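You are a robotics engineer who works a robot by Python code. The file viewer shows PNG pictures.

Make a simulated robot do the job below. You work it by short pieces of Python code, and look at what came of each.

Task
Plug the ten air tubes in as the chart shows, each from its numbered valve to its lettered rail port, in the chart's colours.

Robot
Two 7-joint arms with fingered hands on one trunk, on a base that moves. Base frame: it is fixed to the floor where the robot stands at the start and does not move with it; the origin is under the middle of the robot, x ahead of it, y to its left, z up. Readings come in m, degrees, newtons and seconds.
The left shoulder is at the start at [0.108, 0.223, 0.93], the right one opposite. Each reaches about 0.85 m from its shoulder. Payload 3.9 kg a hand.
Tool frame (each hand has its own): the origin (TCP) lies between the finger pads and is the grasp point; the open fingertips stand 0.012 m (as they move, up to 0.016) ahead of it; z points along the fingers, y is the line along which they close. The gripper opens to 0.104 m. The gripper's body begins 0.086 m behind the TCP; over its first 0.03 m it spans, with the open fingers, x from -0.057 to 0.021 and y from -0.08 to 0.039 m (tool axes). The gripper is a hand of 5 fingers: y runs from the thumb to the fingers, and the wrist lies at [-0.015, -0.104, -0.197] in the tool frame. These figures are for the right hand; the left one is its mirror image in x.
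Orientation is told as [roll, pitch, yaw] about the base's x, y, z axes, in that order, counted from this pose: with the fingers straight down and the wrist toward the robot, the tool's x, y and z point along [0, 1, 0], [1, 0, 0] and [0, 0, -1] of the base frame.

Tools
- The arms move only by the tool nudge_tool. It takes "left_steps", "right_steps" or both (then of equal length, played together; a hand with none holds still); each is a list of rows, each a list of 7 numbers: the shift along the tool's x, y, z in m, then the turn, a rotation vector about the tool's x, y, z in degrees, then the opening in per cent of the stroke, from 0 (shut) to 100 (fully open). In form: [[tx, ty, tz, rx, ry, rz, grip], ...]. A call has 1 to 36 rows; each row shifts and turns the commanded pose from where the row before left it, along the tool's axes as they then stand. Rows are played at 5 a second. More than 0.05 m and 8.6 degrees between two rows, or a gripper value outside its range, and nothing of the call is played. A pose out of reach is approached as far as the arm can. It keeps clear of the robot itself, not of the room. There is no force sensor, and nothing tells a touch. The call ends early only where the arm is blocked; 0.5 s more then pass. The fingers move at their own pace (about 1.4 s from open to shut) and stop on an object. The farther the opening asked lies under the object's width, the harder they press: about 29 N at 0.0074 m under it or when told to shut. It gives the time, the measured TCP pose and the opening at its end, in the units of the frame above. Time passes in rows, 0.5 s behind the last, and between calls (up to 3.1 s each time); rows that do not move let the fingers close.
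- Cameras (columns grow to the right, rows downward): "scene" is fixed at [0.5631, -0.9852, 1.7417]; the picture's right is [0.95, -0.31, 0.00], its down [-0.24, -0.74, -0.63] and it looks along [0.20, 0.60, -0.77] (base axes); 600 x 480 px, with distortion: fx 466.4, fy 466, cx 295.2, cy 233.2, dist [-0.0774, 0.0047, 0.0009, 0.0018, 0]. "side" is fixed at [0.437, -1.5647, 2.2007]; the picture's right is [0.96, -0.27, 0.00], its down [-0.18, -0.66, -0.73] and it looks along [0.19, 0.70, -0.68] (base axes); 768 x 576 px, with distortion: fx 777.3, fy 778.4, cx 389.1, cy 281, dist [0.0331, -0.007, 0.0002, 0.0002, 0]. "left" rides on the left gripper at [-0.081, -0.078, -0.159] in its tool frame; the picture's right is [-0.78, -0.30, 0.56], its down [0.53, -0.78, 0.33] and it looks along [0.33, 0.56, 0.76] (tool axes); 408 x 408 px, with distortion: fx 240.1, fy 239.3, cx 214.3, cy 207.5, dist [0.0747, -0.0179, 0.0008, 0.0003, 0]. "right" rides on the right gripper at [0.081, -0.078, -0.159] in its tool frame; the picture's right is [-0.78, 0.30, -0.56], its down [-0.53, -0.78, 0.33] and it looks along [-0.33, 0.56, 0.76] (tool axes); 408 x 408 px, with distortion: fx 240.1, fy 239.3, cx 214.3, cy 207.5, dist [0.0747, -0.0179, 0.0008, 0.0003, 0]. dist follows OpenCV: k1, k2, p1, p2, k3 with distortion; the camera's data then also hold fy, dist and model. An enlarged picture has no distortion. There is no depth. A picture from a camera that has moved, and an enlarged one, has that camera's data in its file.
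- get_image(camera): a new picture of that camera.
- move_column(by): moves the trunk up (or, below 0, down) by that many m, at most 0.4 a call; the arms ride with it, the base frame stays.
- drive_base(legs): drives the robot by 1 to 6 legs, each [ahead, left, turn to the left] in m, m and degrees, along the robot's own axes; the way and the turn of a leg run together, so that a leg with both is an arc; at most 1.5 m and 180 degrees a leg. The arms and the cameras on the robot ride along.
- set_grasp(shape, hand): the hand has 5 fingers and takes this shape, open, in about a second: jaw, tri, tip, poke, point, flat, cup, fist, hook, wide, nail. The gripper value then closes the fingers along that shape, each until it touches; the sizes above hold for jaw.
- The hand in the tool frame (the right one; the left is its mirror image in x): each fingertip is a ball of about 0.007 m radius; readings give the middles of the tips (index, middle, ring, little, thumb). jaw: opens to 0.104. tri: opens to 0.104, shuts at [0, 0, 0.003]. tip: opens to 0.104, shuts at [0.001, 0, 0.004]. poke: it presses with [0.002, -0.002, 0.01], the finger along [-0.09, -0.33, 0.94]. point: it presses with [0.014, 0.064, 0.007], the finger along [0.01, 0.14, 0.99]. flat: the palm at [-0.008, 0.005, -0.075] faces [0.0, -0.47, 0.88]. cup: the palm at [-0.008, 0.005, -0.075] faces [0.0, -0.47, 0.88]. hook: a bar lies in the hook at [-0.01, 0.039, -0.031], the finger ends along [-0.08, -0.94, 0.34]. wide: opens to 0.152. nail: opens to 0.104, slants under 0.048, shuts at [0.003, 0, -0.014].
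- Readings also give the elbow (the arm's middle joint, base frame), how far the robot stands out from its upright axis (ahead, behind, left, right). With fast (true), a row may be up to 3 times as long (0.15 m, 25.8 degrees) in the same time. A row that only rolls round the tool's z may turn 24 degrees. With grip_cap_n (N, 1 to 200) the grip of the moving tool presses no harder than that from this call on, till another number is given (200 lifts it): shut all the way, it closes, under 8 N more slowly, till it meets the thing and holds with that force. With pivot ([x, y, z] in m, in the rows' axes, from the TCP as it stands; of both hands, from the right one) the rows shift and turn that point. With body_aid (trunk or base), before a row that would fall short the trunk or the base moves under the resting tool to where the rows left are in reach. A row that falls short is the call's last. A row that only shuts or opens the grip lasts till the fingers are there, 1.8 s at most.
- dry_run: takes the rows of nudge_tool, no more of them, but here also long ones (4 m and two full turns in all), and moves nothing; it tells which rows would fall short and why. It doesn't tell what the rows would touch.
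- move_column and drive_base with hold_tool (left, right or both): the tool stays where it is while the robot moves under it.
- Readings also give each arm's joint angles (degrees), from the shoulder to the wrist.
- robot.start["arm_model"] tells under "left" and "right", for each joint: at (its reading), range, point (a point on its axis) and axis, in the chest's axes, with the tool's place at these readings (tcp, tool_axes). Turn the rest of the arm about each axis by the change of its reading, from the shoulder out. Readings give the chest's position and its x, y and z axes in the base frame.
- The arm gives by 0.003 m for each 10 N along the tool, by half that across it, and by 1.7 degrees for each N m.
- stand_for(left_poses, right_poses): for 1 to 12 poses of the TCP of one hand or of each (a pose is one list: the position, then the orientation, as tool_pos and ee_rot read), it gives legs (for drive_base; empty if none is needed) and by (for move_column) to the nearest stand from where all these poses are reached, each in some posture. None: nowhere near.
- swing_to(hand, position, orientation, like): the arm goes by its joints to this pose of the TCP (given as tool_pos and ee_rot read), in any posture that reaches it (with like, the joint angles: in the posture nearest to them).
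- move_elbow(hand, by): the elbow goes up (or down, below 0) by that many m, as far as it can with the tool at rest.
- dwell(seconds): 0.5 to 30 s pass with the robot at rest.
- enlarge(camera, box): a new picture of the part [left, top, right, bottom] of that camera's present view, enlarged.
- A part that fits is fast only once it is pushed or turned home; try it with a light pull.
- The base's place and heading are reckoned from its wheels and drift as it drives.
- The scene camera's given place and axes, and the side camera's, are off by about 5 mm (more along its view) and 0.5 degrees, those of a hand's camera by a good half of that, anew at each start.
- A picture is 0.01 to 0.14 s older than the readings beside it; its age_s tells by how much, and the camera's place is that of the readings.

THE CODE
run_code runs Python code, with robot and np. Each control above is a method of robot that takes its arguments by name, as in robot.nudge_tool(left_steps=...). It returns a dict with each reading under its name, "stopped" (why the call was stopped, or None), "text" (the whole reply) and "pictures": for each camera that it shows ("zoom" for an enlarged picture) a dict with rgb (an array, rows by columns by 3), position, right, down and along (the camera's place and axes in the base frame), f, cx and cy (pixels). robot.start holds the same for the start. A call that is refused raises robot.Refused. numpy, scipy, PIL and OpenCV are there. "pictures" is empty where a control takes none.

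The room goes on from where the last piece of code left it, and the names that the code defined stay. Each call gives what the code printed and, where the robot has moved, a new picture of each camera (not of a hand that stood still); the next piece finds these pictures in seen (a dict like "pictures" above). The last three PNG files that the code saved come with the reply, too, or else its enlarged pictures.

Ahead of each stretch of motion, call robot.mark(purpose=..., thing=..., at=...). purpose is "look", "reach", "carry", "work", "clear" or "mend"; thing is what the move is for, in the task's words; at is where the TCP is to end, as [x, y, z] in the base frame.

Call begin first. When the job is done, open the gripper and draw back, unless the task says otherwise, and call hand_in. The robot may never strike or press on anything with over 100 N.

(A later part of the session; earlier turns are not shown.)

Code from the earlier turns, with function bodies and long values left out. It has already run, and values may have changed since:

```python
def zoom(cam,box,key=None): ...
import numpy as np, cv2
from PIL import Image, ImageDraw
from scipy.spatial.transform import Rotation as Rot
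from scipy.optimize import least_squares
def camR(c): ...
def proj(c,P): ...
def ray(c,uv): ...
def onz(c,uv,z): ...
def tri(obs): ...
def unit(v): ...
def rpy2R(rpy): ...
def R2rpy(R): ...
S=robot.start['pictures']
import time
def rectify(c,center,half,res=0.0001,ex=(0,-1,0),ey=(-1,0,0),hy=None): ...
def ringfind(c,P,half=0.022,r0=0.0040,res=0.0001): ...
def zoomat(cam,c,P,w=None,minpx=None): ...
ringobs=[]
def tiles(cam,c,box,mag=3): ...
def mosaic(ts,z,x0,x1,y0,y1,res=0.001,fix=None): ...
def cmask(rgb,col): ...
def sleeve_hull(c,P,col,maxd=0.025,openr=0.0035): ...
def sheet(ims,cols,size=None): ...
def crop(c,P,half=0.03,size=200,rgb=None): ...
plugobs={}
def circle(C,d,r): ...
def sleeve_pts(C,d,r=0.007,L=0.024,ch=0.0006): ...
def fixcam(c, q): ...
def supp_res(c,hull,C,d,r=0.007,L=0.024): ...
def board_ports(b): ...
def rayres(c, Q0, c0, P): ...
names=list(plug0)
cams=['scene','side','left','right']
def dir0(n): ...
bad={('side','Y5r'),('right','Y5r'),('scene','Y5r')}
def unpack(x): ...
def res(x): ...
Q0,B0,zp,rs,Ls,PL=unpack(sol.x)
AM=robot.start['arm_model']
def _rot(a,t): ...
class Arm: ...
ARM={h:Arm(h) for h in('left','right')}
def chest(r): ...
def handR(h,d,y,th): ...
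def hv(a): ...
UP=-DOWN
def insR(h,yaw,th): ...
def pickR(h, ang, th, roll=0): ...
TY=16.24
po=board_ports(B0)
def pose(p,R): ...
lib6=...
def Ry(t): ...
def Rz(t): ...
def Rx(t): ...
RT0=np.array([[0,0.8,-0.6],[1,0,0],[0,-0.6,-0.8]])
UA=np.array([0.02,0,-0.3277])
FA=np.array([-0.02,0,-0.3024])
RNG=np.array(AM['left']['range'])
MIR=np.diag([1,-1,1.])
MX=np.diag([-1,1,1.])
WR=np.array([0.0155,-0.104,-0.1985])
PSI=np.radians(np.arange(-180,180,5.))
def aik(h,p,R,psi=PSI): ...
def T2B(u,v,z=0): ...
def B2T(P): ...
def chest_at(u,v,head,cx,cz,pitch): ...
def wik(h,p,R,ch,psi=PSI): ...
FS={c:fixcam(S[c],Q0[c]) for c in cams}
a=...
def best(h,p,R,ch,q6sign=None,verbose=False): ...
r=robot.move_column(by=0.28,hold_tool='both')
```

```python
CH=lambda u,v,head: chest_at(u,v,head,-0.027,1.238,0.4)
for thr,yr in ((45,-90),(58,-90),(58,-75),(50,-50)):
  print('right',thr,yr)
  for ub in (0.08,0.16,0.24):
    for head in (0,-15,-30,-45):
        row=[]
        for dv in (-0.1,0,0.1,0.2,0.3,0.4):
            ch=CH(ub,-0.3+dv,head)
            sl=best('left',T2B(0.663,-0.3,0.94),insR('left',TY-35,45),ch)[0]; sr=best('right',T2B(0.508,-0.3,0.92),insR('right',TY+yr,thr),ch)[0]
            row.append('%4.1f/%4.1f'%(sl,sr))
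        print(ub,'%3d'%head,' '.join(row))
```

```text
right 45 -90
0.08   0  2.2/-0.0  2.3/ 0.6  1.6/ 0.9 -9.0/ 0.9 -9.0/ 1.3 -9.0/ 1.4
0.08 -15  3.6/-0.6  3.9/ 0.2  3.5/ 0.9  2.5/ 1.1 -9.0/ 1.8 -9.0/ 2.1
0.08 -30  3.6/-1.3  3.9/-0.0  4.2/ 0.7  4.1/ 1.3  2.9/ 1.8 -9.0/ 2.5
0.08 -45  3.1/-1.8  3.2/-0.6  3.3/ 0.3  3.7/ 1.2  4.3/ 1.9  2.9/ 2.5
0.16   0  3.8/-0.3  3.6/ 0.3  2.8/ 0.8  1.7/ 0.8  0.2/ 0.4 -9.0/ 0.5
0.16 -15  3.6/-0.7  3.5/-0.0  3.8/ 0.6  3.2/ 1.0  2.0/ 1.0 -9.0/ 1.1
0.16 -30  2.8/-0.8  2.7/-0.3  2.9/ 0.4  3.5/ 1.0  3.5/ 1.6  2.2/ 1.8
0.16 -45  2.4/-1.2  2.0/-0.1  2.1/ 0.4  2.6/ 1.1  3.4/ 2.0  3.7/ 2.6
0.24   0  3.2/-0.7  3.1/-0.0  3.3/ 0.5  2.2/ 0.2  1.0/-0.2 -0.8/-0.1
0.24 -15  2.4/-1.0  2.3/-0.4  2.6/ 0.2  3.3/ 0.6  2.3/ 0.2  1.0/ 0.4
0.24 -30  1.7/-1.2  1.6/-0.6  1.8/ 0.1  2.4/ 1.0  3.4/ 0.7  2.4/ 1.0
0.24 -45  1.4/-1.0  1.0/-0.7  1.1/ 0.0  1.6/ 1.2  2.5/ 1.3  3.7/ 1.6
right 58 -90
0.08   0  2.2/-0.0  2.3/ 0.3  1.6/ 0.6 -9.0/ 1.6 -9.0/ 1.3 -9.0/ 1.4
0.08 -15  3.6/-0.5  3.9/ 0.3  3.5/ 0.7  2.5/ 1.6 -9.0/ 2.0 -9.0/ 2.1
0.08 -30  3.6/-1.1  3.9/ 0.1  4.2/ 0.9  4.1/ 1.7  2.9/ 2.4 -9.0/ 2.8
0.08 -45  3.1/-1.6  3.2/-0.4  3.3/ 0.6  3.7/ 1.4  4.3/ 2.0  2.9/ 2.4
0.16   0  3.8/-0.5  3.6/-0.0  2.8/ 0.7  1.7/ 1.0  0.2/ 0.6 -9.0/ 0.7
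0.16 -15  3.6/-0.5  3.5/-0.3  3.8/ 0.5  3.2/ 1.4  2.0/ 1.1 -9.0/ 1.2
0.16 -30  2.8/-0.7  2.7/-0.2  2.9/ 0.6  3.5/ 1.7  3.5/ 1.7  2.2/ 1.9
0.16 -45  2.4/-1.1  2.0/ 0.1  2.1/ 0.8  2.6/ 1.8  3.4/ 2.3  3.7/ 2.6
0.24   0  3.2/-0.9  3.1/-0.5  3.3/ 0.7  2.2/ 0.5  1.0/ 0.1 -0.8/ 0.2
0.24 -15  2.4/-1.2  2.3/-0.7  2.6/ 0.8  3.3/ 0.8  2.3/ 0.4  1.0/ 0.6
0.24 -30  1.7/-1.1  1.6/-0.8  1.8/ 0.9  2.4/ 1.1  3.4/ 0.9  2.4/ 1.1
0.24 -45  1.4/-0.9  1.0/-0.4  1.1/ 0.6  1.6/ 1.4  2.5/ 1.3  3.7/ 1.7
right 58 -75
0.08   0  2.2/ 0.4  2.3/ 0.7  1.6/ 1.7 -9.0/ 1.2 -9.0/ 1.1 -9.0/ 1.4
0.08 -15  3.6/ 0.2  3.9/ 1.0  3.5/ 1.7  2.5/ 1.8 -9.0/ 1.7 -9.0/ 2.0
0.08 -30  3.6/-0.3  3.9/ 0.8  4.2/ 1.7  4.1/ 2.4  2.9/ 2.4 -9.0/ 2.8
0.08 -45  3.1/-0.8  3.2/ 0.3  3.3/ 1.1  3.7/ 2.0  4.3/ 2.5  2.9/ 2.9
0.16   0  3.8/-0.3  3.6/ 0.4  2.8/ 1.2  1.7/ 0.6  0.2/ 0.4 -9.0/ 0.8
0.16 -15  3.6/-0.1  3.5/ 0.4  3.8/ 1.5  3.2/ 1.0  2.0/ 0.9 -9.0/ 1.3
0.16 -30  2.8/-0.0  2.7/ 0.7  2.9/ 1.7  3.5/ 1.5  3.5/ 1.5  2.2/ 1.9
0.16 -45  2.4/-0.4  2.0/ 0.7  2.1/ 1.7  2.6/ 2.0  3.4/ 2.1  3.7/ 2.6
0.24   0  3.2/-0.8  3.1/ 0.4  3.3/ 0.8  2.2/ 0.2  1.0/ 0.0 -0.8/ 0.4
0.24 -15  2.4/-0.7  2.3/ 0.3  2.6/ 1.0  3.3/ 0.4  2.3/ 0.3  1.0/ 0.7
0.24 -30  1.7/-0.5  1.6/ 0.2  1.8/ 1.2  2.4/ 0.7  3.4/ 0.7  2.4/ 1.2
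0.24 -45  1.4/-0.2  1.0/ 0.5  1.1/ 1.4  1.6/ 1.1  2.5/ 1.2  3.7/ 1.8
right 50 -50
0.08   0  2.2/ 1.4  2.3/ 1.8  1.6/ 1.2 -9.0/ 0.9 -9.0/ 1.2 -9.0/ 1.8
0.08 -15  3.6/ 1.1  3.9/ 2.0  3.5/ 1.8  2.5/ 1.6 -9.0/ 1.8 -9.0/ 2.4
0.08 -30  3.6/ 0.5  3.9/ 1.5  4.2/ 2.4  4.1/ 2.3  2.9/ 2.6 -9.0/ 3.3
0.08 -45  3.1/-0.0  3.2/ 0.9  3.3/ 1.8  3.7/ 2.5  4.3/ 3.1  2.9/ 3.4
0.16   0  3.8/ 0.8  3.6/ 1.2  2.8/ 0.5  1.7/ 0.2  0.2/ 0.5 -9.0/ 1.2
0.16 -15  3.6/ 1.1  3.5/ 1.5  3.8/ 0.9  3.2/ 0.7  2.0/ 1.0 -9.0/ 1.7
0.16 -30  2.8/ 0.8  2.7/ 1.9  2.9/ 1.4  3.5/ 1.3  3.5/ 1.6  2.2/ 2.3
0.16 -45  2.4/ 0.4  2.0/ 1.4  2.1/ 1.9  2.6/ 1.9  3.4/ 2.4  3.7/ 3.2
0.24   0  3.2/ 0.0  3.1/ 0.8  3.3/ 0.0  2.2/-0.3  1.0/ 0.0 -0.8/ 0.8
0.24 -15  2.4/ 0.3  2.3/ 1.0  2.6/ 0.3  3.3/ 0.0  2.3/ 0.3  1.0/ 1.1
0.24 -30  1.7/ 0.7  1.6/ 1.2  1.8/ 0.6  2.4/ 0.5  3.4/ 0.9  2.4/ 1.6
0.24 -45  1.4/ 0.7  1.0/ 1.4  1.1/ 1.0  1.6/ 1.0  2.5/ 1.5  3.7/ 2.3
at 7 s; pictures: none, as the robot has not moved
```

```python
for h in ('left','right'):
  for k in range(2):
    g=robot.get_image(camera=h); c=g['pictures'][h]
    R=rpy2R(r[h+'_ee_rot']); p=np.array(r[h+'_tool_pos'])
    print(h,c['position'],R.T@(c['position']-p),(R.T@camR(c).T).ravel(),list(g.keys()) if k==0 else '')
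print('Y6: left far / right near ; R2: right near, left far(dragged)')
for ub in (0.12,0.2):
    for head in (-15,-30,-45):
        row=[]
        for vb in (-0.3,-0.4,-0.5,-0.6,-0.7):
            ch=CH(ub,vb,head)
            a=best('left',T2B(0.852,-0.830,0.86),pickR('left',TY+5,45),ch)[0]; b=best('right',T2B(0.468,-0.862,0.86),pickR('right',TY-175,56),ch)[0]
            c_=best('right',T2B(0.654,-0.784,0.86),pickR('right',TY-183,56),ch)[0]; d=best('right',T2B(0.45,-0.80,0.95),insR('right',TY-80,56),ch)[0]
            row.append('%4.1f/%4.1f/%4.1f/%4.1f |'%(a,b,c_,d))
        print(ub,'%3d'%head,' '.join(row))
```

```text
left [0.5122 0.0048 1.2963] [-0.0801 -0.0784 -0.1606] [-0.7763  0.5342  0.3348 -0.2964 -0.778   0.554   0.5564  0.3308  0.7622] ['stopped', 'text', 'taken', 'pictures']
left [0.5122 0.0048 1.2963] [-0.0801 -0.0784 -0.1606] [-0.7763  0.5342  0.3348 -0.2964 -0.778   0.554   0.5564  0.3308  0.7622] 
right [ 0.3817 -0.2647  1.3548] [ 0.0803 -0.0769 -0.159 ] [-0.7775 -0.5343 -0.3317  0.2965 -0.7766  0.5559 -0.5546  0.3339  0.7622] ['stopped', 'text', 'taken', 'pictures']
right [ 0.3817 -0.2647  1.3548] [ 0.0803 -0.0769 -0.159 ] [-0.7775 -0.5343 -0.3317  0.2965 -0.7766  0.5559 -0.5546  0.3339  0.7622] 
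Y6: left far / right near ; R2: right near, left far(dragged)
0.12 -15 -9.0/ 1.6/-9.0/ 1.4 | -9.0/ 1.2/-9.0/ 0.7 | -9.0/ 1.1/-9.0/ 0.4 | -9.0/ 1.1/-9.0/ 0.6 |  0.9/ 0.9/-9.0/ 1.0 |
0.12 -30 -9.0/ 0.5/-9.0/ 2.1 | -9.0/ 1.4/-9.0/ 1.4 | -9.0/ 1.1/-9.0/ 1.0 |  1.4/ 0.7/-9.0/ 1.1 |  3.2/ 0.0/-9.0/ 0.9 |
0.12 -45 -9.0/-9.0/-9.0/ 2.9 | -9.0/-9.0/-9.0/ 2.1 |  1.2/-0.1/-9.0/ 1.6 |  3.4/-0.5/-9.0/ 1.6 |  4.4/-9.0/-9.0/ 1.1 |
0.2 -15 -9.0/ 1.4/-9.0/ 0.9 | -9.0/ 1.2/-9.0/ 0.1 | -9.0/ 1.0/-9.0/-0.2 |  1.3/ 1.1/-9.0/ 0.0 |  2.7/ 1.1/-9.0/ 0.7 |
0.2 -30 -9.0/ 1.6/-9.0/ 1.4 | -9.0/ 1.3/-9.0/ 0.6 |  1.1/ 1.0/-9.0/ 0.2 |  3.0/ 1.1/-9.0/ 0.3 |  4.1/ 0.5/-9.0/ 0.9 |
0.2 -45 -9.0/ 1.5/-9.0/ 2.1 | -9.0/ 1.4/-9.0/ 1.3 |  3.2/ 0.9/-9.0/ 0.8 |  4.2/ 0.5/-9.0/ 0.7 |  3.3/-0.2/-9.0/ 1.1 |
at 7 s; pictures: none, as the robot has not moved
```

```python
def score(h,o,ch):
    q,el,w,ps,mg=o
    elc=(el-ch[0])@ch[1]; sg=1 if h=='left' else -1
    elT=B2T(el)
    tab=np.where(elT[:,0]>0.32,el[:,2]-0.853-0.075,np.hypot(np.maximum(0.39-elT[:,0],0),np.maximum(el[:,2]-0.853,0))-0.075)
    tor=np.hypot(np.maximum(elc[:,0]-0.1,0),np.maximum(sg*elc[:,1]-0.13,0))-0.075
    return np.minimum.reduce([mg/15,tab/0.04,tor/0.03,(q[:,3]-10)/15])
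def show(tag,h,p,R,ch):
    o=wik(h,p,R,ch)
    if o is None: print(tag,'out of reach'); return
    s=score(h,o,ch); n=len(PSI)
    for b in range(4):
        sl=slice(b*n,(b+1)*n); ss=s[sl]
        if ss.max()>0:
            i=ss.argmax(); ok=o[3][sl][ss>0.2]
            print('%-14s b%d s=%.1f psi=%4.0f'%(tag,b,ss[i],o[3][sl][i]),(ok.min(),ok.max()) if len(ok) else '',o[0][sl][i].round(0),B2T(o[1][sl][i]).round(2))
ch=CH(0.2,-0.6,-30)
show('L far Y6','left',T2B(0.852,-0.830,0.86),pickR('left',TY+5,45),ch)
show('L up','left',T2B(0.76,-0.80,1.0),insR('left',TY-35,45),ch)
show('R near Y6','right',T2B(0.468,-0.862,0.86),pickR('right',TY-175,56),ch)
show('R up','right',T2B(0.55,-0.86,0.95),insR('right',TY-85,56),ch)
ch=CH(0.12,-0.18,-30)
show('L ins','left',T2B(0.663,-0.473,0.94),insR('left',TY-35,45),ch)
show('R ins','right',T2B(0.508,-0.434,0.92),insR('right',TY-90,56),ch)
ch=CH(0.24,0.0,-10)
show('L Y4l','left',T2B(0.816,0.185,0.86),pickR('left',TY+89,45),ch)
show('R Y4r','right',T2B(0.807,-0.204,0.86),pickR('right',TY-91,56),ch)
show('R Y3n','right',T2B(0.608,0.055,0.86),pickR('right',TY-184,56),CH(0.22,0.1,-10))
show('R R2n','right',T2B(0.654,-0.784,0.86),pickR('right',TY-183,56),CH(0.25,-0.55,-10))
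for h in ARM: show('now',h,r[h+'_tool_pos'],rpy2R(r[h+'_ee_rot']),chest(r))
```

```text
L far Y6       b0 s=3.0 psi=  85 (np.float64(-25.0), np.float64(140.0)) [ 66.  21. -89.  63.  20. -34.   8.] [ 0.62 -0.47  1.11]
L far Y6       b1 s=0.3 psi= 100 (np.float64(90.0), np.float64(115.0)) [  74.   20. -105.   63. -160.   31. -157.] [ 0.63 -0.48  1.14]
L up           b0 s=4.1 psi=  65 (np.float64(-35.0), np.float64(130.0)) [ 56.  40. -55.  83.  80. -44.  38.] [ 0.61 -0.35  1.1 ]
L up           b1 s=2.1 psi=  80 (np.float64(-5.0), np.float64(130.0)) [  68.   44.  -75.   83.  -90.   34. -141.] [ 0.63 -0.34  1.15]
R near Y6      b0 s=1.1 psi= 125 (np.float64(105.00000000000001), np.float64(140.0)) [  91.   -5. -131.   81.   94.  -98.  128.] [ 0.4  -0.92  1.23]
R near Y6      b1 s=1.1 psi= 125 (np.float64(105.00000000000001), np.float64(140.0)) [  91.   -5. -131.   81.  -86.   98.  -52.] [ 0.4  -0.92  1.23]
R up           b0 s=1.3 psi=  10 (np.float64(0.0), np.float64(130.0)) [  3.   8. -41. 124. -38. -76. 113.] [ 0.11 -0.84  0.91]
R up           b1 s=1.3 psi=  10 (np.float64(0.0), np.float64(130.0)) [  3.   8. -41. 124. 142.  76. -67.] [ 0.11 -0.84  0.91]
L ins          b0 s=3.4 psi=  90 (np.float64(-29.999999999999996), np.float64(140.0)) [ 73.  28. -92.  68.  94. -21.  41.] [ 0.56 -0.02  1.15]
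L ins          b1 s=2.2 psi=  85 (np.float64(0.0), np.float64(140.0)) [  70.   28.  -86.   68.  -90.   24. -138.] [ 0.55 -0.02  1.14]
R ins          b0 s=2.0 psi=  25 (np.float64(5.0), np.float64(135.0)) [ 17.  12. -55. 111. -38. -85. 132.] [ 0.08 -0.47  0.93]
R ins          b1 s=1.6 psi=  20 (np.float64(5.0), np.float64(135.0)) [ 14.   9. -51. 111. 140.  82. -51.] [ 0.08 -0.45  0.92]
L Y4l          b0 s=1.8 psi= 110 (np.float64(-20.0), np.float64(135.0)) [  80.   25. -117.   81.   35.  -88.   69.] [0.6  0.29 1.18]
L Y4l          b1 s=1.5 psi= 115 (np.float64(20.0), np.float64(135.0)) [  83.   24. -122.   81. -142.   86. -108.] [0.61 0.28 1.19]
R Y4r          b0 s=2.2 psi=  80 (np.float64(-10.0), np.float64(140.0)) [ 66.  11. -89.  67.  20. -79.  49.] [ 0.5  -0.31  1.1 ]
R Y4r          b1 s=1.7 psi= 115 (np.float64(14.999999999999998), np.float64(140.0)) [  84.    6. -122.   67. -136.   69. -114.] [ 0.53 -0.29  1.19]
R R2n          b0 s=0.9 psi= 130 (np.float64(110.0), np.float64(140.0)) [  87.    0. -134.   54.  106. -101.  120.] [ 0.55 -0.82  1.21]
R R2n          b1 s=0.9 psi= 130 (np.float64(110.0), np.float64(140.0)) [  87.    0. -134.   54.  -74.  101.  -60.] [ 0.55 -0.82  1.21]
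now            b0 s=2.9 psi= 105 (np.float64(-10.0), np.float64(145.0)) [ 110.   24. -103.   82.   76.  -69.   62.] [0.38 0.24 1.34]
now            b1 s=2.9 psi= 105 (np.float64(29.999999999999996), np.float64(145.0)) [ 110.   24. -103.   82. -104.   69. -118.] [0.38 0.24 1.34]
now            b0 s=2.4 psi=  85 (np.float64(-155.0), np.float64(100.0)) [ 124.   71. -101.  108.   85.  -77.   38.] [-0.03 -0.54  1.3 ]
now            b1 s=2.0 psi=  90 (np.float64(-155.0), np.float64(100.0)) [ 135.   70. -115.  108.  -93.   73. -141.] [-0.04 -0.53  1.32]
now            b2 s=2.1 psi= 100 (np.float64(85.0), np.float64(140.0)) [-28. 115.  44. 108.  93. -64.  39.] [-0.05 -0.52  1.36]
now            b3 s=2.0 psi= 100 (np.float64(85.0), np.float64(140.0)) [ -28.  115.   44.  108.  -87.   64. -141.] [-0.05 -0.52  1.36]
at 7 s; pictures: none, as the robot has not moved
```

```python
ims=[];TIPZ={}
for h in ('left','right'):
    c=robot.get_image(camera=h)['pictures'][h]
    R=rpy2R(r[h+'_ee_rot']); p=np.array(r[h+'_tool_pos'])
    for k in (0,4):
        P=p+R@np.array(r[h+'_fingertips'][k]); z=zoomat(h,c,P,w=56); TIPZ[h,k]=(z,P)
        v=cv2.resize(z['rgb'],None,fx=1.5,fy=1.5,interpolation=cv2.INTER_CUBIC)
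        for cc,col in ((z,(255,0,0)),(fixcam(z,Q0[h]),(0,0,255))):
            pts=proj(cc,circle(P,unit(P-cc['position']),0.007))*1.5; cv2.polylines(v,[pts.astype(np.int32)],True,col,1)
        ims.append(v)
sheet(ims,2).save('a.png')
```

```text
at 7 s; pictures: a.png
```

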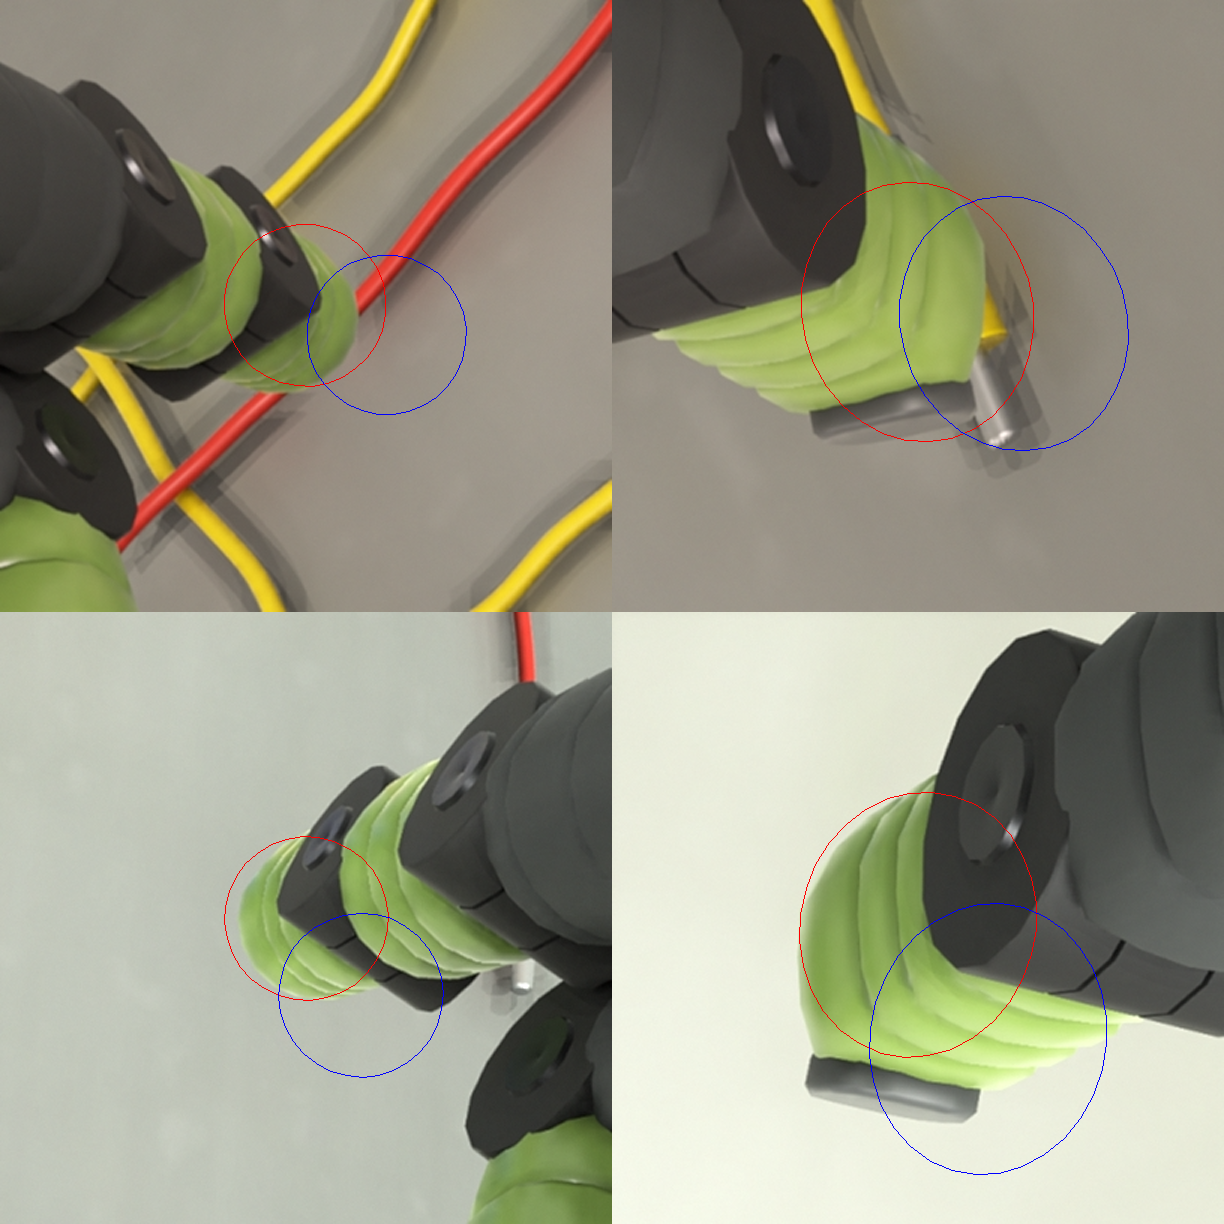

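```python
lib7='''
from scipy.ndimage import gaussian_filter1d
from scipy.spatial.transform import Slerp
class G: pass
MOUNT={}
for h,sx in (('left',-1),('right',1)):
    M=np.array([[-0.7775,0.2961*sx,-0.5548*sx],[-0.5335*sx,-0.7775,0.3328],[-0.3328*sx,0.5548,0.7625]]); U,_,Vt=np.linalg.svd(M)
    MOUNT[h]=(np.array([0.0805*sx,-0.0783,-0.1594]),U@Vt)
def tool_from_cam(h,c):
    R=camR(c).T@MOUNT[h][1]; return np.asarray(c['position'])-R@MOUNT[h][0],R
def reading(h,r=None):
    r=G.r if r is None else r; return np.array(r[h+'_tool_pos']),rpy2R(r[h+'_ee_rot'])
def meas(h):
    return tool_from_cam(h,robot.get_image(camera=h)['pictures'][h])
def resync(hs=('left','right')):
    for h in hs: G.cmd[h]=meas(h)
def angle(Ra,Rb): return np.degrees(Rot.from_matrix(Ra.T@Rb).magnitude())
def traj(h,wps,v=0.04,w=7.4,sig=0.9,start=None):
    """wps: (p,R[,grip[,speed]]); gives a list of (p,R,grip), one per row, with rounded corners"""
    p,R=G.cmd[h] if start is None else start[:2]; g=G.grip[h] if start is None else start[2]
    T=[0];Ps=[p];Rs=[R];Gs=[g]
    for wp in wps:
        p2=np.asarray(wp[0],float); R2=Rs[-1] if wp[1] is None else wp[1]; g2=wp[2] if len(wp)>2 and wp[2] is not None else Gs[-1]
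        vv=wp[3] if len(wp)>3 else v
        T.append(T[-1]+max(np.linalg.norm(p2-Ps[-1])/vv,angle(Rs[-1],R2)/(w*min(1,max(vv/v,0.5))),abs(g2-Gs[-1])/13,0.05)); Ps.append(p2);Rs.append(R2);Gs.append(g2)
    T=np.array(T); pad=1.6*sig; n=int(np.ceil(T[-1]+2*pad-0.3)); K=20
    tt=np.linspace(-pad,T[-1]+pad,n*K+1); tc=np.clip(tt,0,T[-1]); s=sig/(tt[1]-tt[0])
    P=np.c_[[np.interp(tc,T,np.array(Ps)[:,i]) for i in range(3)]].T; Q=Slerp(T,Rot.from_matrix(Rs))(tc).as_quat()
    for i in range(1,len(Q)):
        if Q[i]@Q[i-1]<0: Q[i]*=-1
    if sig>0:
        P=gaussian_filter1d(P,s,axis=0,mode='nearest',truncate=1.6); Q=gaussian_filter1d(Q,s,axis=0,mode='nearest',truncate=1.6)
    Gg=np.interp(tc,T,Gs)
    out=[(P[i],Rot.from_quat(Q[i]).as_matrix(),float(Gg[i])) for i in range(K,n*K+1,K)]
    out[-1]=(Ps[-1],Rs[-1],float(Gs[-1])); return out
def hold(h,n,last=None):
    return [last if last is not None else (*G.cmd[h],G.grip[h])]*n
def torows(h,tr,start=None):
    p,R=G.cmd[h] if start is None else start; rows=[]
    for p2,R2,g in tr:
        rows.append([float(x) for x in np.r_[R.T@(p2-p),np.degrees(Rot.from_matrix(R.T@R2).as_rotvec()),g]]); p,R=p2,R2
    return rows
def padboth(left,right):
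    d={h:t for h,t in (('left',left),('right',right)) if t}; n=max(len(t) for t in d.values())
    return {h:list(t)+[t[-1]]*(n-len(t)) for h,t in d.items()},n
def dry(left=None,right=None):
    d,n=padboth(left,right); k=int(np.ceil(n/36))
    d={h:(t[k-1::k] if n%k==0 else t[k-1::k]+[t[-1]]) for h,t in d.items()}
    o=robot.dry_run(**{h+'_steps':torows(h,t) for h,t in d.items()}); print('dry(%d rows):'%n,o['text']); return o
def status(hs=('left','right')):
    r=G.r
    for h in hs:
        p,R=meas(h); c=G.cmd[h]
        print(h,'T',B2T(p).round(4),'err mm',((p-c[0])*1000).round(1),'deg %.2f'%angle(R,c[1]),'open',r[h+'_opening'],'q',np.round(r[h+'_joint angles']).astype(int),'elb',B2T(r[h+'_elbow']).round(2))
def go(left=None,right=None,quiet=False,**kw):
    d,n=padboth(left,right); k=int(np.ceil(n/36)); m=int(np.ceil(n/k))
    for i in range(0,n,m):
        G.r=r=robot.nudge_tool(**{h+'_steps':torows(h,t[i:i+m]) for h,t in d.items()},**kw)
        for h,t in d.items():
            e=t[i:i+m][-1]; G.cmd[h]=(e[0],e[1]); G.grip[h]=e[2]
        off=max(np.linalg.norm(reading(h)[0]-G.cmd[h][0]) for h in d)
        if r['stopped'] or off>0.012:
            print('STOPPED',r['stopped'],off,r['text']); status(); resync(list(d)); raise RuntimeError('stopped')
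    if not quiet: status(list(d))
    return r
def base_now():
    x,y,a=G.r['robot x, y, heading']; t=B2T([x,y,0]); return t[0],t[1],a-TY
def legs_to(pts):
    x,y,a=G.r['robot x, y, heading']; legs=[]
    for u,v,hd in pts:
        P=W2O(T2B(u,v)); d=Rz(-np.radians(a))@(P-[x,y,0]); th=np.radians(hd+TY-np.degrees(G.off[2])-a)
        V=np.eye(2) if abs(th)<1e-6 else np.array([[np.sin(th),-(1-np.cos(th))],[1-np.cos(th),np.sin(th)]])/th
        l=np.linalg.solve(V,d[:2]); legs.append([float(l[0]),float(l[1]),float(np.degrees(th))]); x,y,a=P[0],P[1],a+np.degrees(th)
    return legs
OC=np.array([0.65,-0.12,0])
def O2W(P,off=None):
    off=G.off if off is None else off; return (np.asarray(P,float)-OC)@Rz(off[2]).T+OC+np.array([off[0],off[1],0])
def W2O(P,off=None):
    off=G.off if off is None else off; return (np.asarray(P,float)-OC-np.array([off[0],off[1],0]))@Rz(off[2])+OC
def drive(*pts):
    G.r=r=robot.drive_base(legs=legs_to(pts)); G.stand+=1; G.offs[G.stand]=np.array(G.off)
    print('base',np.round(base_now(),3),r['stopped']); resync(); return r
HS=np.array([[0,0.0135,0.003,.007],[0.002,0.026,-0.012,.008],[0.004,0.036,-0.034,.009],[0.008,0.028,-0.07,.013],
[0,-0.0135,0.003,.007],[0,-0.025,-0.015,.009],[0.002,-0.037,-0.045,.011],[0.005,-0.035,-0.08,.018],
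[-0.011,0.03,-0.022,.009],[-0.01,0.005,-0.022,.009],[-0.028,0.028,-0.027,.009],[-0.027,0.002,-0.028,.009],[-0.046,0.022,-0.036,.009],[-0.042,0,-0.04,.009],
[-0.04,0.015,-0.078,.018],[-0.015,0.015,-0.085,.022],[-0.032,-0.02,-0.105,.025],[0,-0.02,-0.105,.024],
[-0.015,-0.055,-0.133,.043],[-0.015,-0.104,-0.198,.068],[0.085,-0.086,-0.17,.028]])
HN='itip idip ipip imcp ttip tip2 tmcp tcmc mpip mdip rpip rdip lpip ldip palm1 palm2 palm3 palm4 flange wrist cam'.split()
def spheres(h,p,R,g=10):
    s=HS.copy(); e=max(0,g*0.00104-0.0132)/2
    s[[0,1,2],1]+=e*np.array([1,0.75,0.4]); s[[4,5,6],1]-=e*np.array([1,0.75,0.35])
    if h=='left': s[:,0]*=-1
    return p+s[:,:3]@R.T,s[:,3]
def boxd(P,lo,hi):
    d=np.maximum(np.array(lo)-P,P-np.array(hi)); return np.linalg.norm(np.maximum(d,0),axis=-1)+np.minimum(d.max(-1),0)
def envd(PO):
    P=B2T(O2W(PO)); zt=G.zt; a=B2T(G.po['1']); b=B2T(G.po['K']); o={}
    o['table']=boxd(P,(0.40,-0.906,0.8),(1.097,0.297,zt))
    o['valves']=boxd(P,(a[0]-0.040,b[1]-0.03,zt),(a[0]+0.042,a[1]+0.03,a[2]-0.011))
    o['rail']=boxd(P,(b[0]-0.036,b[1]-0.03,zt),(b[0]+0.014,a[1]+0.03,b[2]-0.011))
    o['ports']=np.min([np.hypot(np.maximum(np.linalg.norm(P[:,:2]-B2T(q)[:2],axis=1)-0.009,0),np.maximum(P[:,2]-q[2]-(0.033 if k in G.done else 0),0)) for k,q in G.po.items()],0)
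    t=unit([0.16,0,0.26]); n=np.array([-t[2],0,t[0]]); d=P-[0.785,0,zt]
    o['chart']=boxd(np.c_[d@t,P[:,1],d@n],(0,-0.75,-0.01),(0.31,-0.31,0.0))
    return o
def check(left=None,right=None,lim=0.012):
    d,n=padboth(left,right); worst={}
    for i in range(n):
        sp={h:spheres(h,*(d[h][i] if h in d else (*G.cmd[h],G.grip[h]))) for h in ('left','right')}
        for h in d:
            for k,v in envd(sp[h][0]).items():
                for nm,sel in (('tips',[0,4]),('rest',[j for j in range(len(HS)) if j not in (0,4)])):
                    vv=(v-sp[h][1])[sel]; j=vv.argmin()
                    if vv[j]<worst.get((h,k,nm),(lim,))[0]: worst[h,k,nm]=(vv[j],i,HN[sel[j]])
        D=np.linalg.norm(sp['left'][0][:,None]-sp['right'][0][None],axis=2)-sp['left'][1][:,None]-sp['right'][1][None]; a,b=np.unravel_index(D.argmin(),D.shape)
        if D[a,b]<worst.get(('both','hands',''),(0.05,))[0]: worst['both','hands','']=(D[a,b],i,HN[a]+'/'+HN[b])
    print('check(%d rows):'%n,'; '.join('%s %s %s %.1fmm@%d'%(k[0],k[1],v[2],v[0]*1000,v[1]) for k,v in worst.items()) or 'clear')
'''
open('lib7.py','w').write(lib7); exec(lib7)
G.r=r; G.cmd={}; G.grip={'left':100,'right':100}; G.off=np.zeros(3); G.offs={0:np.zeros(3)}; G.stand=0; G.zt=0.8535; G.po=board_ports(B0); G.done=set()
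resync(); status()
for h in ARM: print(G.cmd[h][0],R2rpy(G.cmd[h][1]),reading(h)[0])
print(base_now(),legs_to([(0.2,-0.6,-30)]))
robot.mark(purpose='reach',thing='yellow tube for valve 10 and port J',at=[0.6902,-0.6972,0.861])
r=drive((0.2,-0.6,-30)); print(r['text']); status()
```

```text
left T [ 0.5907 -0.0824  1.1372] err mm [0. 0. 0.] deg 0.00 open 0.1039 q [ 88  23 -69  83  54 -89  54] elb [0.4  0.23 1.24]
right T [ 0.3449 -0.4598  1.1951] err mm [0. 0. 0.] deg 0.00 open 0.104 q [ -13  127   19  109  -76   49 -144] elb [-0.06 -0.48  1.43]
[0.5902 0.0861 1.1372] [ 0.3374  0.1509 -0.0845] [0.5905 0.0853 1.1358]
[ 0.4597 -0.345   1.1951] [0.0362 0.1464 0.0667] [ 0.458  -0.345   1.1955]
(np.float64(-0.0009750717943169955), np.float64(-0.0026323440116989717), -16.34) [[0.4208012494486235, -0.47122432249247476, -13.660000000000002]]
base [  0.201  -0.597 -30.04 ] None
t: 10.9
left_tool_pos: [0.9506, -0.5803, 1.1361]
left_ee_rot: [0.2, 0.1, -14.0]
left_opening: 0.1039
left_shape: tip
left_fingertips: [[-0.0005, 0.058, 0.002], [0.0088, -0.0043, -0.0471], [0.0245, -0.0066, -0.0547], [0.0376, -0.0079, -0.0612], [0.0006, -0.0601, 0.0025]]
left_joint angles: [88.4, 23.3, -69.1, 83.2, 54.6, -88.7, 53.6]
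left_elbow: [0.7504, -0.2706, 1.2355]
right_tool_pos: [0.7175, -0.9638, 1.1954]
right_ee_rot: [0.2, 0.2, -14.0]
right_opening: 0.104
right_shape: tip
right_fingertips: [[-0.0001, 0.058, 0.0022], [-0.0093, -0.004, -0.0467], [-0.0245, -0.0071, -0.0548], [-0.0373, -0.0077, -0.0612], [0.0, -0.0596, 0.0017]]
right_joint angles: [-13.1, 127.2, 19.2, 109.1, -76.1, 48.9, -143.6]
right_elbow: [0.3116, -1.0057, 1.43]
trunk travel left (down, up): [-0.353, 0.039]
robot x, y, heading: [0.36, -0.5171, -13.8]
stands out: [0.658, 0.332, 0.411, 0.561]
chest position: [0.3306, -0.5142, 1.2382]
chest axes: [[0.9701, -0.2424, -0.0078], [0.2424, 0.9702, 0.001], [0.0073, -0.0029, 1.0]]
left T [ 0.7506 -0.8214  1.1377] err mm [0. 0. 0.] deg 0.00 open 0.1039 q [ 88  23 -69  83  55 -89  54] elb [ 0.64 -0.47  1.24]
right T [ 0.4199 -1.1267  1.1948] err mm [0. 0. 0.] deg 0.00 open 0.104 q [ -13  127   19  109  -76   49 -144] elb [ 0.02 -1.05  1.43]
at 11 s; pictures: scene, right, left, side
```

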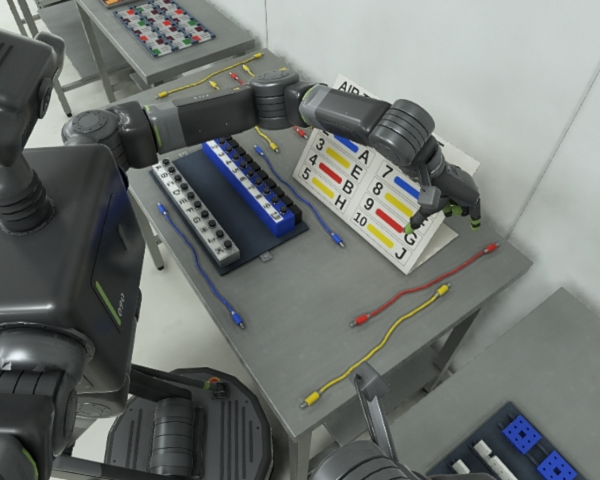

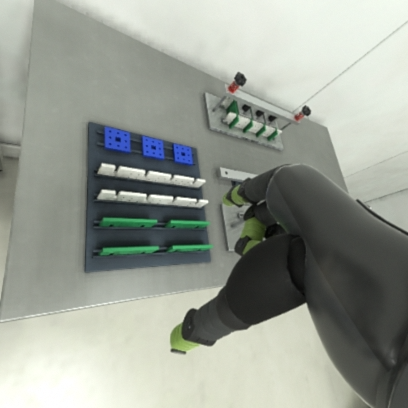

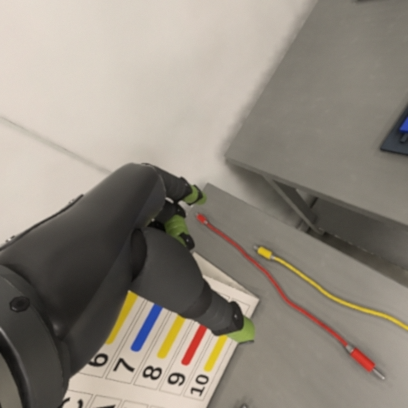

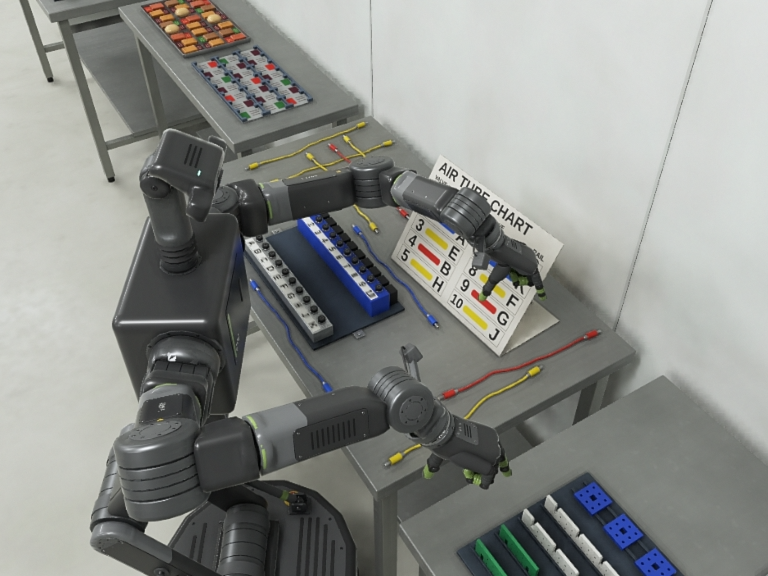

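```python
lib8='''
from scipy.sparse import lil_matrix
HANDS=('left','right')
def slim(c): return {k:v for k,v in c.items() if k!='rgb'}
def wcam(c,cam,q=None,off=None,nz=None):
    """calibrated camera in the world frame"""
    q=G.Q[cam] if q is None else q
    o=fixcam(c,q if nz is None else q+nz)
    if cam in HANDS:
        off=G.off if off is None else off; o['position']=O2W(o['position'],off); Rr=Rz(off[2])
        for k in('right','down','along'): o[k]=Rr@o[k]
    return o
def zoomw(cam,c,P,w=None):
    uv=proj(wcam(c,cam),P)[0]; H,W=c['rgb'].shape[:2]
    bw=W/6 if w is None else w; bh=bw*H/W
    l=min(max(uv[0]-bw/2,0),W-bw); t=min(max(uv[1]-bh/2,0),H-bh)
    return robot.enlarge(camera=cam,box=[float(l),float(t),float(l+bw),float(t+bh)])['pictures']['zoom']
def inview(cam,c,P,m=8):
    cw=wcam(c,cam); H,W=c['rgb'].shape[:2]
    if (P-cw['position'])@camR(cw)[2]<0.05: return False
    uv=proj({k:v for k,v in cw.items() if k!='dist'},P)[0]
    if not(-20<uv[0]<W+20 and -20<uv[1]<H+20): return False
    uv=proj(cw,P)[0]; return m<uv[0]<W-m and m<uv[1]<H-m
def plugP(k): p=G.PL[k]; return np.array([p[0],p[1],G.zp])
def plugD(k): p=G.PL[k]; return np.array([np.cos(p[2]),np.sin(p[2]),0])
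def draw_plug(v,c,C,d,col=(0,255,255),s=1,full=True):
    parts=[sleeve_pts(C,d,G.rs,G.Ls)]
    if full: parts+=[np.vstack([circle(C+d*G.Ls/2,d,0.003),circle(C+d*(G.Ls/2+G.Lstem),d,0.003)]),np.vstack([circle(C-d*G.Ls/2,d,0.0047),circle(C-d*(G.Ls/2+0.0075),d,0.003)])]
    for P in parts:
        h=cv2.convexHull((proj(c,P)*s*8).astype(np.int32)); cv2.polylines(v,[h],True,col,1,cv2.LINE_AA,3)
def observe(cam,rings=(),plugs=(),maxd=0.025,half=0.016,add=True,minsc=0.72):
    c=robot.get_image(camera=cam)['pictures'][cam]; view=dict(cam=cam,stand=G.stand,c=slim(c),obs=[]); ims=[]; txt=[]
    for n in rings:
        P=G.po[n]
        if not inview(cam,c,P): continue
        D=np.linalg.norm(P-wcam(c,cam)['position'])
        z=zoomw(cam,c,P,max(c['rgb'].shape[1]/6,c['f']*0.06/D)); zw=wcam(z,cam); Q,s=ringfind(zw,P,half+0.0075)
        if s>minsc: view['obs'].append(('ring',n,slim(z),proj(zw,Q)[0])); txt.append('%s(%.1f,%.1f)'%(n,*((Q-P)[:2]*1000)))
    for k in plugs:
        P=plugP(k)
        if not inview(cam,c,P,14): continue
        D=np.linalg.norm(P-wcam(c,cam)['position'])
        z=zoomw(cam,c,P,max(c['rgb'].shape[1]/6,c['f']*0.075/D)); zw=wcam(z,cam); o=sleeve_hull(zw,P,k[0],maxd)
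        if o is None: txt.append(k+' none'); continue
        Q=onz(zw,o[0],G.zp); mh=cv2.convexHull(proj(zw,sleeve_pts(Q,plugD(k),G.rs,G.Ls)).astype(np.float32)); ratio=cv2.contourArea(o[1].astype(np.float32))/cv2.contourArea(mh)
        v=z['rgb'].copy(); cv2.polylines(v,[o[1].astype(np.int32)],True,(255,0,255),1); draw_plug(v,zw,P,plugD(k))
        im=crop(zw,Q,0.032,300,v); cv2.putText(im,cam+' '+k,(2,12),0,0.45,(0,0,0)); ims.append(im)
        ok=0.88<ratio<1.15
        if ok: view['obs'].append(('plug',k,slim(z),o[1]))
        txt.append('%s(%.1f,%.1f) area %.2f%s'%(k,*((Q-P)[:2]*1000),ratio,'' if ok else ' REJECTED'))
    print(cam,' '.join(txt))
    if add and view['obs']: G.views.append(view)
    G.ims+=ims; return view
def flush(name='a.png',cols=4):
    if G.ims: sheet(G.ims,min(cols,len(G.ims))).save(name)
    G.ims=[]
CAMS=['scene','side','left','right']
def ba(local=False,show=True):
    """local: only this stand's offset, its views' noise and the plugs seen from it are free"""
    V=[v for v in G.views if (v['stand']==G.stand or not local)]
    blocks={}
    def add(k,val,sc): blocks[k]=(np.array(val,float).ravel(),sc)
    if not local:
        for c in CAMS: add(('q',c),G.Q[c],0.003)
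        add('B',G.B,0.003); add('zp',[G.zp,G.rs,G.Ls],0.001)
    for v in V:
        if v['cam'] in HANDS:
            add(('n',id(v)),v.get('nz',np.zeros(6)),0.001)
            if v['stand']>0: add(('s',v['stand']),G.offs[v['stand']],0.003)
        for o in v['obs']:
            if o[0]=='plug' and (not local or o[1] in G.free): add(('p',o[1]),G.PL[o[1]],0.003)
    idx={};i=0
    for k,(val,sc) in blocks.items(): idx[k]=slice(i,i+len(val)); i+=len(val)
    x0=np.concatenate([b[0] for b in blocks.values()])
    def get(x,k,d): return x[idx[k]] if k in idx else d
    terms=[]
    def rob(r): return np.sign(r)*np.sqrt(2*(np.sqrt(1+(r/1.5)**2)-1))*1.5
    for k in idx:
        if k[0]=='q':
            sg=np.r_[[0.004]*3,[np.radians(0.35)]*3] if k[1] not in HANDS else np.r_[[0.0018]*3,[np.radians(0.2)]*3]
            terms.append(([k],lambda x,k=k,sg=sg:x[idx[k]]/sg))
        if k[0]=='n': terms.append(([k],lambda x,k=k:x[idx[k]]/np.r_[[G.nzp]*3,[np.radians(G.nzr)]*3]))
        if k[0]=='s': terms.append(([k],lambda x,k=k:(x[idx[k]]-G.offs[k[1]-1])/np.array([0.012,0.012,0.012])))
    for v in V:
        for o in v['obs']:
            ks=[('q',v['cam']),('n',id(v)),('s',v['stand']) if v['cam'] in HANDS else None]+(['B'] if o[0]=='ring' else ['zp',('p',o[1])])
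            def f(x,v=v,o=o):
                cw=wcam(o[2],v['cam'],get(x,('q',v['cam']),G.Q[v['cam']]),get(x,('s',v['stand']),G.offs[v['stand']]),get(x,('n',id(v)),None))
                if o[0]=='ring':
                    P=board_ports(get(x,'B',G.B))[o[1]]; return rob((proj(cw,P)[0]-o[3])*((P-cw['position'])@cw['along'])/cw['f']/0.0002)
                p=get(x,('p',o[1]),G.PL[o[1]]); zp,rs,Ls=get(x,'zp',(G.zp,G.rs,G.Ls)); C=np.array([p[0],p[1],zp])
                mpp=((C-cw['position'])@cw['along'])/min(cw['f'],6*v['c']['f'])
                return rob(supp_res(cw,o[3],C,np.array([np.cos(p[2]),np.sin(p[2]),0]),rs,Ls)/(0.0005+1.5*mpp))
            terms.append(([k for k in ks if k in idx],f))
    def F(x): return np.concatenate([t[1](x) for t in terms])
    def J(x):
        rs=[t[1](x) for t in terms]; Jm=np.zeros((sum(map(len,rs)),len(x))); i=0
        for t,r0 in zip(terms,rs):
            for k in t[0]:
                for j in range(idx[k].start,idx[k].stop):
                    y=x.copy(); y[j]+=1e-6; Jm[i:i+len(r0),j]=(t[1](y)-r0)/1e-6
            i+=len(r0)
        return Jm
    sol=least_squares(F,x0,J,x_scale='jac',max_nfev=12,ftol=1e-4); x=sol.x
    sd=np.sqrt(np.diag(np.linalg.pinv(sol.jac.T@sol.jac)))
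    for k,s in idx.items():
        if k=='B': G.B=x[s].copy(); G.po=board_ports(G.B)
        elif k=='zp': G.zp,G.rs,G.Ls=x[s]; G.zt=G.zp-G.rs
        elif k[0]=='q': G.Q[k[1]]=x[s].copy()
        elif k[0]=='s': G.offs[k[1]]=x[s].copy()
        elif k[0]=='p': G.PL[k[1]]=x[s].copy()
    for v in V:
        if ('n',id(v)) in idx: v['nz']=x[idx['n',id(v)]].copy()
    G.off=G.offs[G.stand].copy()
    if show:
        if not local:
            for c in CAMS: print(c,(G.Q[c][:3]*1000).round(1),np.degrees(G.Q[c][3:]).round(2),'sd',(sd[idx['q',c]][:3]*1000).round(1))
            print('board',G.B,'sd',(sd[idx['B']]*1000).round(1),'zp,r,L',x[idx['zp']],'sd',(sd[idx['zp']]*1000).round(2))
        print('off',(G.off[:2]*1000).round(1),np.degrees(G.off[2]).round(2),'rms %.2f'%np.sqrt(np.mean(sol.fun**2)))
        for v in V[-4:]:
            if 'nz' in v: print(' nz',v['cam'],(v['nz'][:3]*1000).round(1),np.degrees(v['nz'][3:]).round(2))
'''
open('lib8.py','w').write(lib8); exec(lib8)
G.Q={c:np.zeros(6) for c in CAMS}; G.B=B0.copy(); G.zp=zp; G.rs=rs; G.Ls=Ls; G.Lstem=0.013; G.PL={n:p.copy() for n,p in zip(names,PL)}; G.ims=[]; G.nzp=0.0005; G.nzr=0.08; G.free=set()
G.views=[]
for cam in CAMS:
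    v=dict(cam=cam,stand=0,c=slim(S[cam]),obs=[])
    nod={k:x for k,x in slim(S[cam]).items() if k not in('dist','fy')}
    for c_,n,Q,s in ringobs:
        if c_==cam and s>0.75: v['obs'].append(('ring',n,nod,proj(nod,Q)[0]))
    for (c_,n),(z,hh) in plugobs.items():
        if c_==cam and (c_,n) not in bad: v['obs'].append(('plug',n,slim(z),hh[1]))
    G.views.append(v)
t=time.time(); ba(); print(time.time()-t)
observe('left',plugs=['Y6f','R2n','R2f','B1r']); flush()
ba()
ch=chest(G.r)
Rg=pickR('right',np.degrees(G.PL['Y6n'][2]),56); pg=W2O(plugP('Y6n'))
pre=pg-Rg[:,2]*0.05+UP*0.05
show('pre','right',pre,Rg,ch)
```

```text
scene [-6.3  2.1 -6. ] [-0.21  0.39  0.23] sd [1.8 1.6 1.9]
side [0.9 0.4 0.3] [-0.21 -0.06 -0.  ] sd [2.6 2.  3.3]
left [ 0.9 -0.6 -3. ] [ 0.21  0.04 -0.44] sd [1.3 1.4 1.4]
right [-2.7 -2.9  2.7] [-0.11  0.09 -0.25] sd [1.3 1.3 1.2]
board [ 0.6702  0.0534  0.2842  0.038   0.1549 -0.      0.9245  0.9024] sd [1.5 1.6 1.8 0.1 0.4 0.1 1.7 1.7] zp,r,L [0.8586 0.0066 0.0251] sd [1.82 0.07 0.17]
off [0. 0.] 0.0 rms 0.51
 nz left [ 0.1 -0.  -0.2] [ 0.03  0.01 -0.07]
 nz right [-0.2 -0.2  0.2] [-0.02  0.01 -0.04]
9.290629625320435
left Y6f(-4.7,7.7) area 1.02 R2n(-3.7,7.5) area 1.08 R2f(-3.9,8.9) area 0.94
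scene [-6.3  2.2 -5.7] [-0.2   0.38  0.24] sd [1.8 1.6 1.9]
side [0.9 0.6 0.7] [-0.21 -0.07  0.  ] sd [2.5 2.  3.3]
left [ 0.9 -0.6 -3.1] [ 0.21  0.05 -0.43] sd [1.3 1.4 1.3]
right [-2.7 -2.9  2.7] [-0.13  0.09 -0.25] sd [1.3 1.3 1.2]
board [ 0.6701  0.0534  0.2842  0.038   0.1549 -0.      0.9245  0.9023] sd [1.5 1.6 1.7 0.1 0.4 0.1 1.7 1.7] zp,r,L [0.8586 0.0066 0.0251] sd [1.79 0.06 0.16]
off [ 4.8 -6.8] -0.16 rms 0.51
 nz left [ 0.1 -0.  -0.2] [ 0.02  0.01 -0.07]
 nz right [-0.2 -0.2  0.2] [-0.02  0.01 -0.04]
 nz left [-0.1 -0.  -0.1] [ 0.01 -0.   -0.  ]
pre            b0 s=1.0 psi= 135 (np.float64(115.0), np.float64(150.0)) [ 105.   -8. -132.   82.  107.  -98.  121.] [ 0.4  -0.9   1.31]
pre            b1 s=1.0 psi= 135 (np.float64(115.0), np.float64(150.0)) [ 105.   -8. -132.   82.  -73.   98.  -59.] [ 0.4  -0.9   1.31]
at 11 s; pictures: a.png
```

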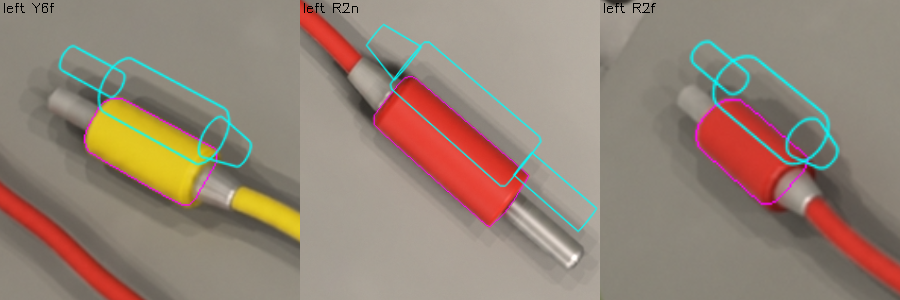

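```python
def swingpath(h,q0,q1,n=21):
    cp,cR=chest(G.r); out=[]
    for s in np.linspace(0,1,n):
        p,R,ps,ax=ARM[h].fk(np.array(q0)*(1-s)+np.array(q1)*s,True); out.append((cp+cR@p,cR@R,cp+cR@ps[3],cp+cR@ps[5]))
    P=np.array([o[0] for o in out]); d=unit(P[-1]-P[0]); dev=np.linalg.norm((P-P[0])-np.outer(np.clip((P-P[0])@d,0,np.linalg.norm(P[-1]-P[0])),d),axis=1).max()
    return out,dev,P[:,2].min(),sum(angle(a[1],b[1]) for a,b in zip(out,out[1:]))
q0=G.r['right_joint angles']
for dz in (0.05,0.12):
    pre=pg-Rg[:,2]*0.05+UP*dz
    o=wik('right',pre,Rg,ch); s=score('right',o,ch)
    for i in np.where(s>0.5)[0]:
        out,dev,zmin,ang=swingpath('right',q0,o[0][i]); print(dz,i//72,o[3][i].round(),o[0][i].round(),'dev %.2f zmin %.2f turn %.0f'%(dev,zmin,ang))
tr=traj('right',[(pg-Rg[:,2]*0.05+UP*0.05,Rg,30)])
dry(right=tr)
```

```text
0.05 0 125.0 [ 100.   -5. -125.   82.  100. -105.  123.] dev 0.25 zmin 0.88 turn 451
0.05 0 130.0 [ 103.   -6. -129.   82.  103. -102.  122.] dev 0.25 zmin 0.88 turn 455
0.05 0 135.0 [ 105.   -8. -132.   82.  107.  -98.  121.] dev 0.24 zmin 0.88 turn 459
0.05 0 140.0 [ 108.  -11. -136.   82.  110.  -95.  120.] dev 0.24 zmin 0.88 turn 463
0.05 0 145.0 [ 110.  -13. -139.   82.  114.  -92.  119.] dev 0.23 zmin 0.88 turn 467
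0.05 1 125.0 [ 100.   -5. -125.   82.  -80.  105.  -57.] dev 0.18 zmin 0.91 turn 196
0.05 1 130.0 [ 103.   -6. -129.   82.  -77.  102.  -58.] dev 0.17 zmin 0.91 turn 200
0.05 1 135.0 [ 105.   -8. -132.   82.  -73.   98.  -59.] dev 0.17 zmin 0.91 turn 205
0.05 1 140.0 [ 108.  -11. -136.   82.  -70.   95.  -60.] dev 0.16 zmin 0.91 turn 209
0.05 1 145.0 [ 110.  -13. -139.   82.  -66.   92.  -61.] dev 0.16 zmin 0.91 turn 213
0.12 0 130.0 [ 111.   -4. -124.   85.  107. -107.  120.] dev 0.24 zmin 0.95 turn 456
0.12 0 135.0 [ 113.   -6. -127.   85.  110. -103.  119.] dev 0.24 zmin 0.95 turn 459
0.12 0 140.0 [ 116.   -8. -131.   85.  113. -100.  118.] dev 0.23 zmin 0.95 turn 463
0.12 0 145.0 [ 118.  -10. -134.   85.  117.  -97.  116.] dev 0.23 zmin 0.95 turn 466
0.12 0 150.0 [ 121.  -12. -138.   85.  120.  -94.  114.] dev 0.23 zmin 0.95 turn 470
0.12 1 130.0 [ 111.   -4. -124.   85.  -73.  107.  -60.] dev 0.16 zmin 0.98 turn 198
0.12 1 135.0 [ 113.   -6. -127.   85.  -70.  103.  -61.] dev 0.16 zmin 0.98 turn 201
0.12 1 140.0 [ 116.   -8. -131.   85.  -67.  100.  -62.] dev 0.15 zmin 0.98 turn 206
0.12 1 145.0 [ 118.  -10. -134.   85.  -63.   97.  -64.] dev 0.15 zmin 0.98 turn 210
0.12 1 150.0 [ 121.  -12. -138.   85.  -60.   94.  -66.] dev 0.14 zmin 0.98 turn 214
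dry(12 rows): right hand would fall short: row 7, 8, 9, 10, 11, 12 (row 7: joint 1, 2 at its end (1 is at the shoulder); short by 0.022 m and 4.0 degrees; another posture of the arm reaches the last pose; with body_aid the robot looks for a place from which the rows are in reach)
right fingertips at the last pose, as now bent (base frame): [[0.729, -0.739, 0.951], [0.726, -0.674, 0.997], [0.716, -0.675, 1.012], [0.71, -0.676, 1.024], [0.687, -0.629, 0.951]]
at 11 s; pictures: scene, side
```

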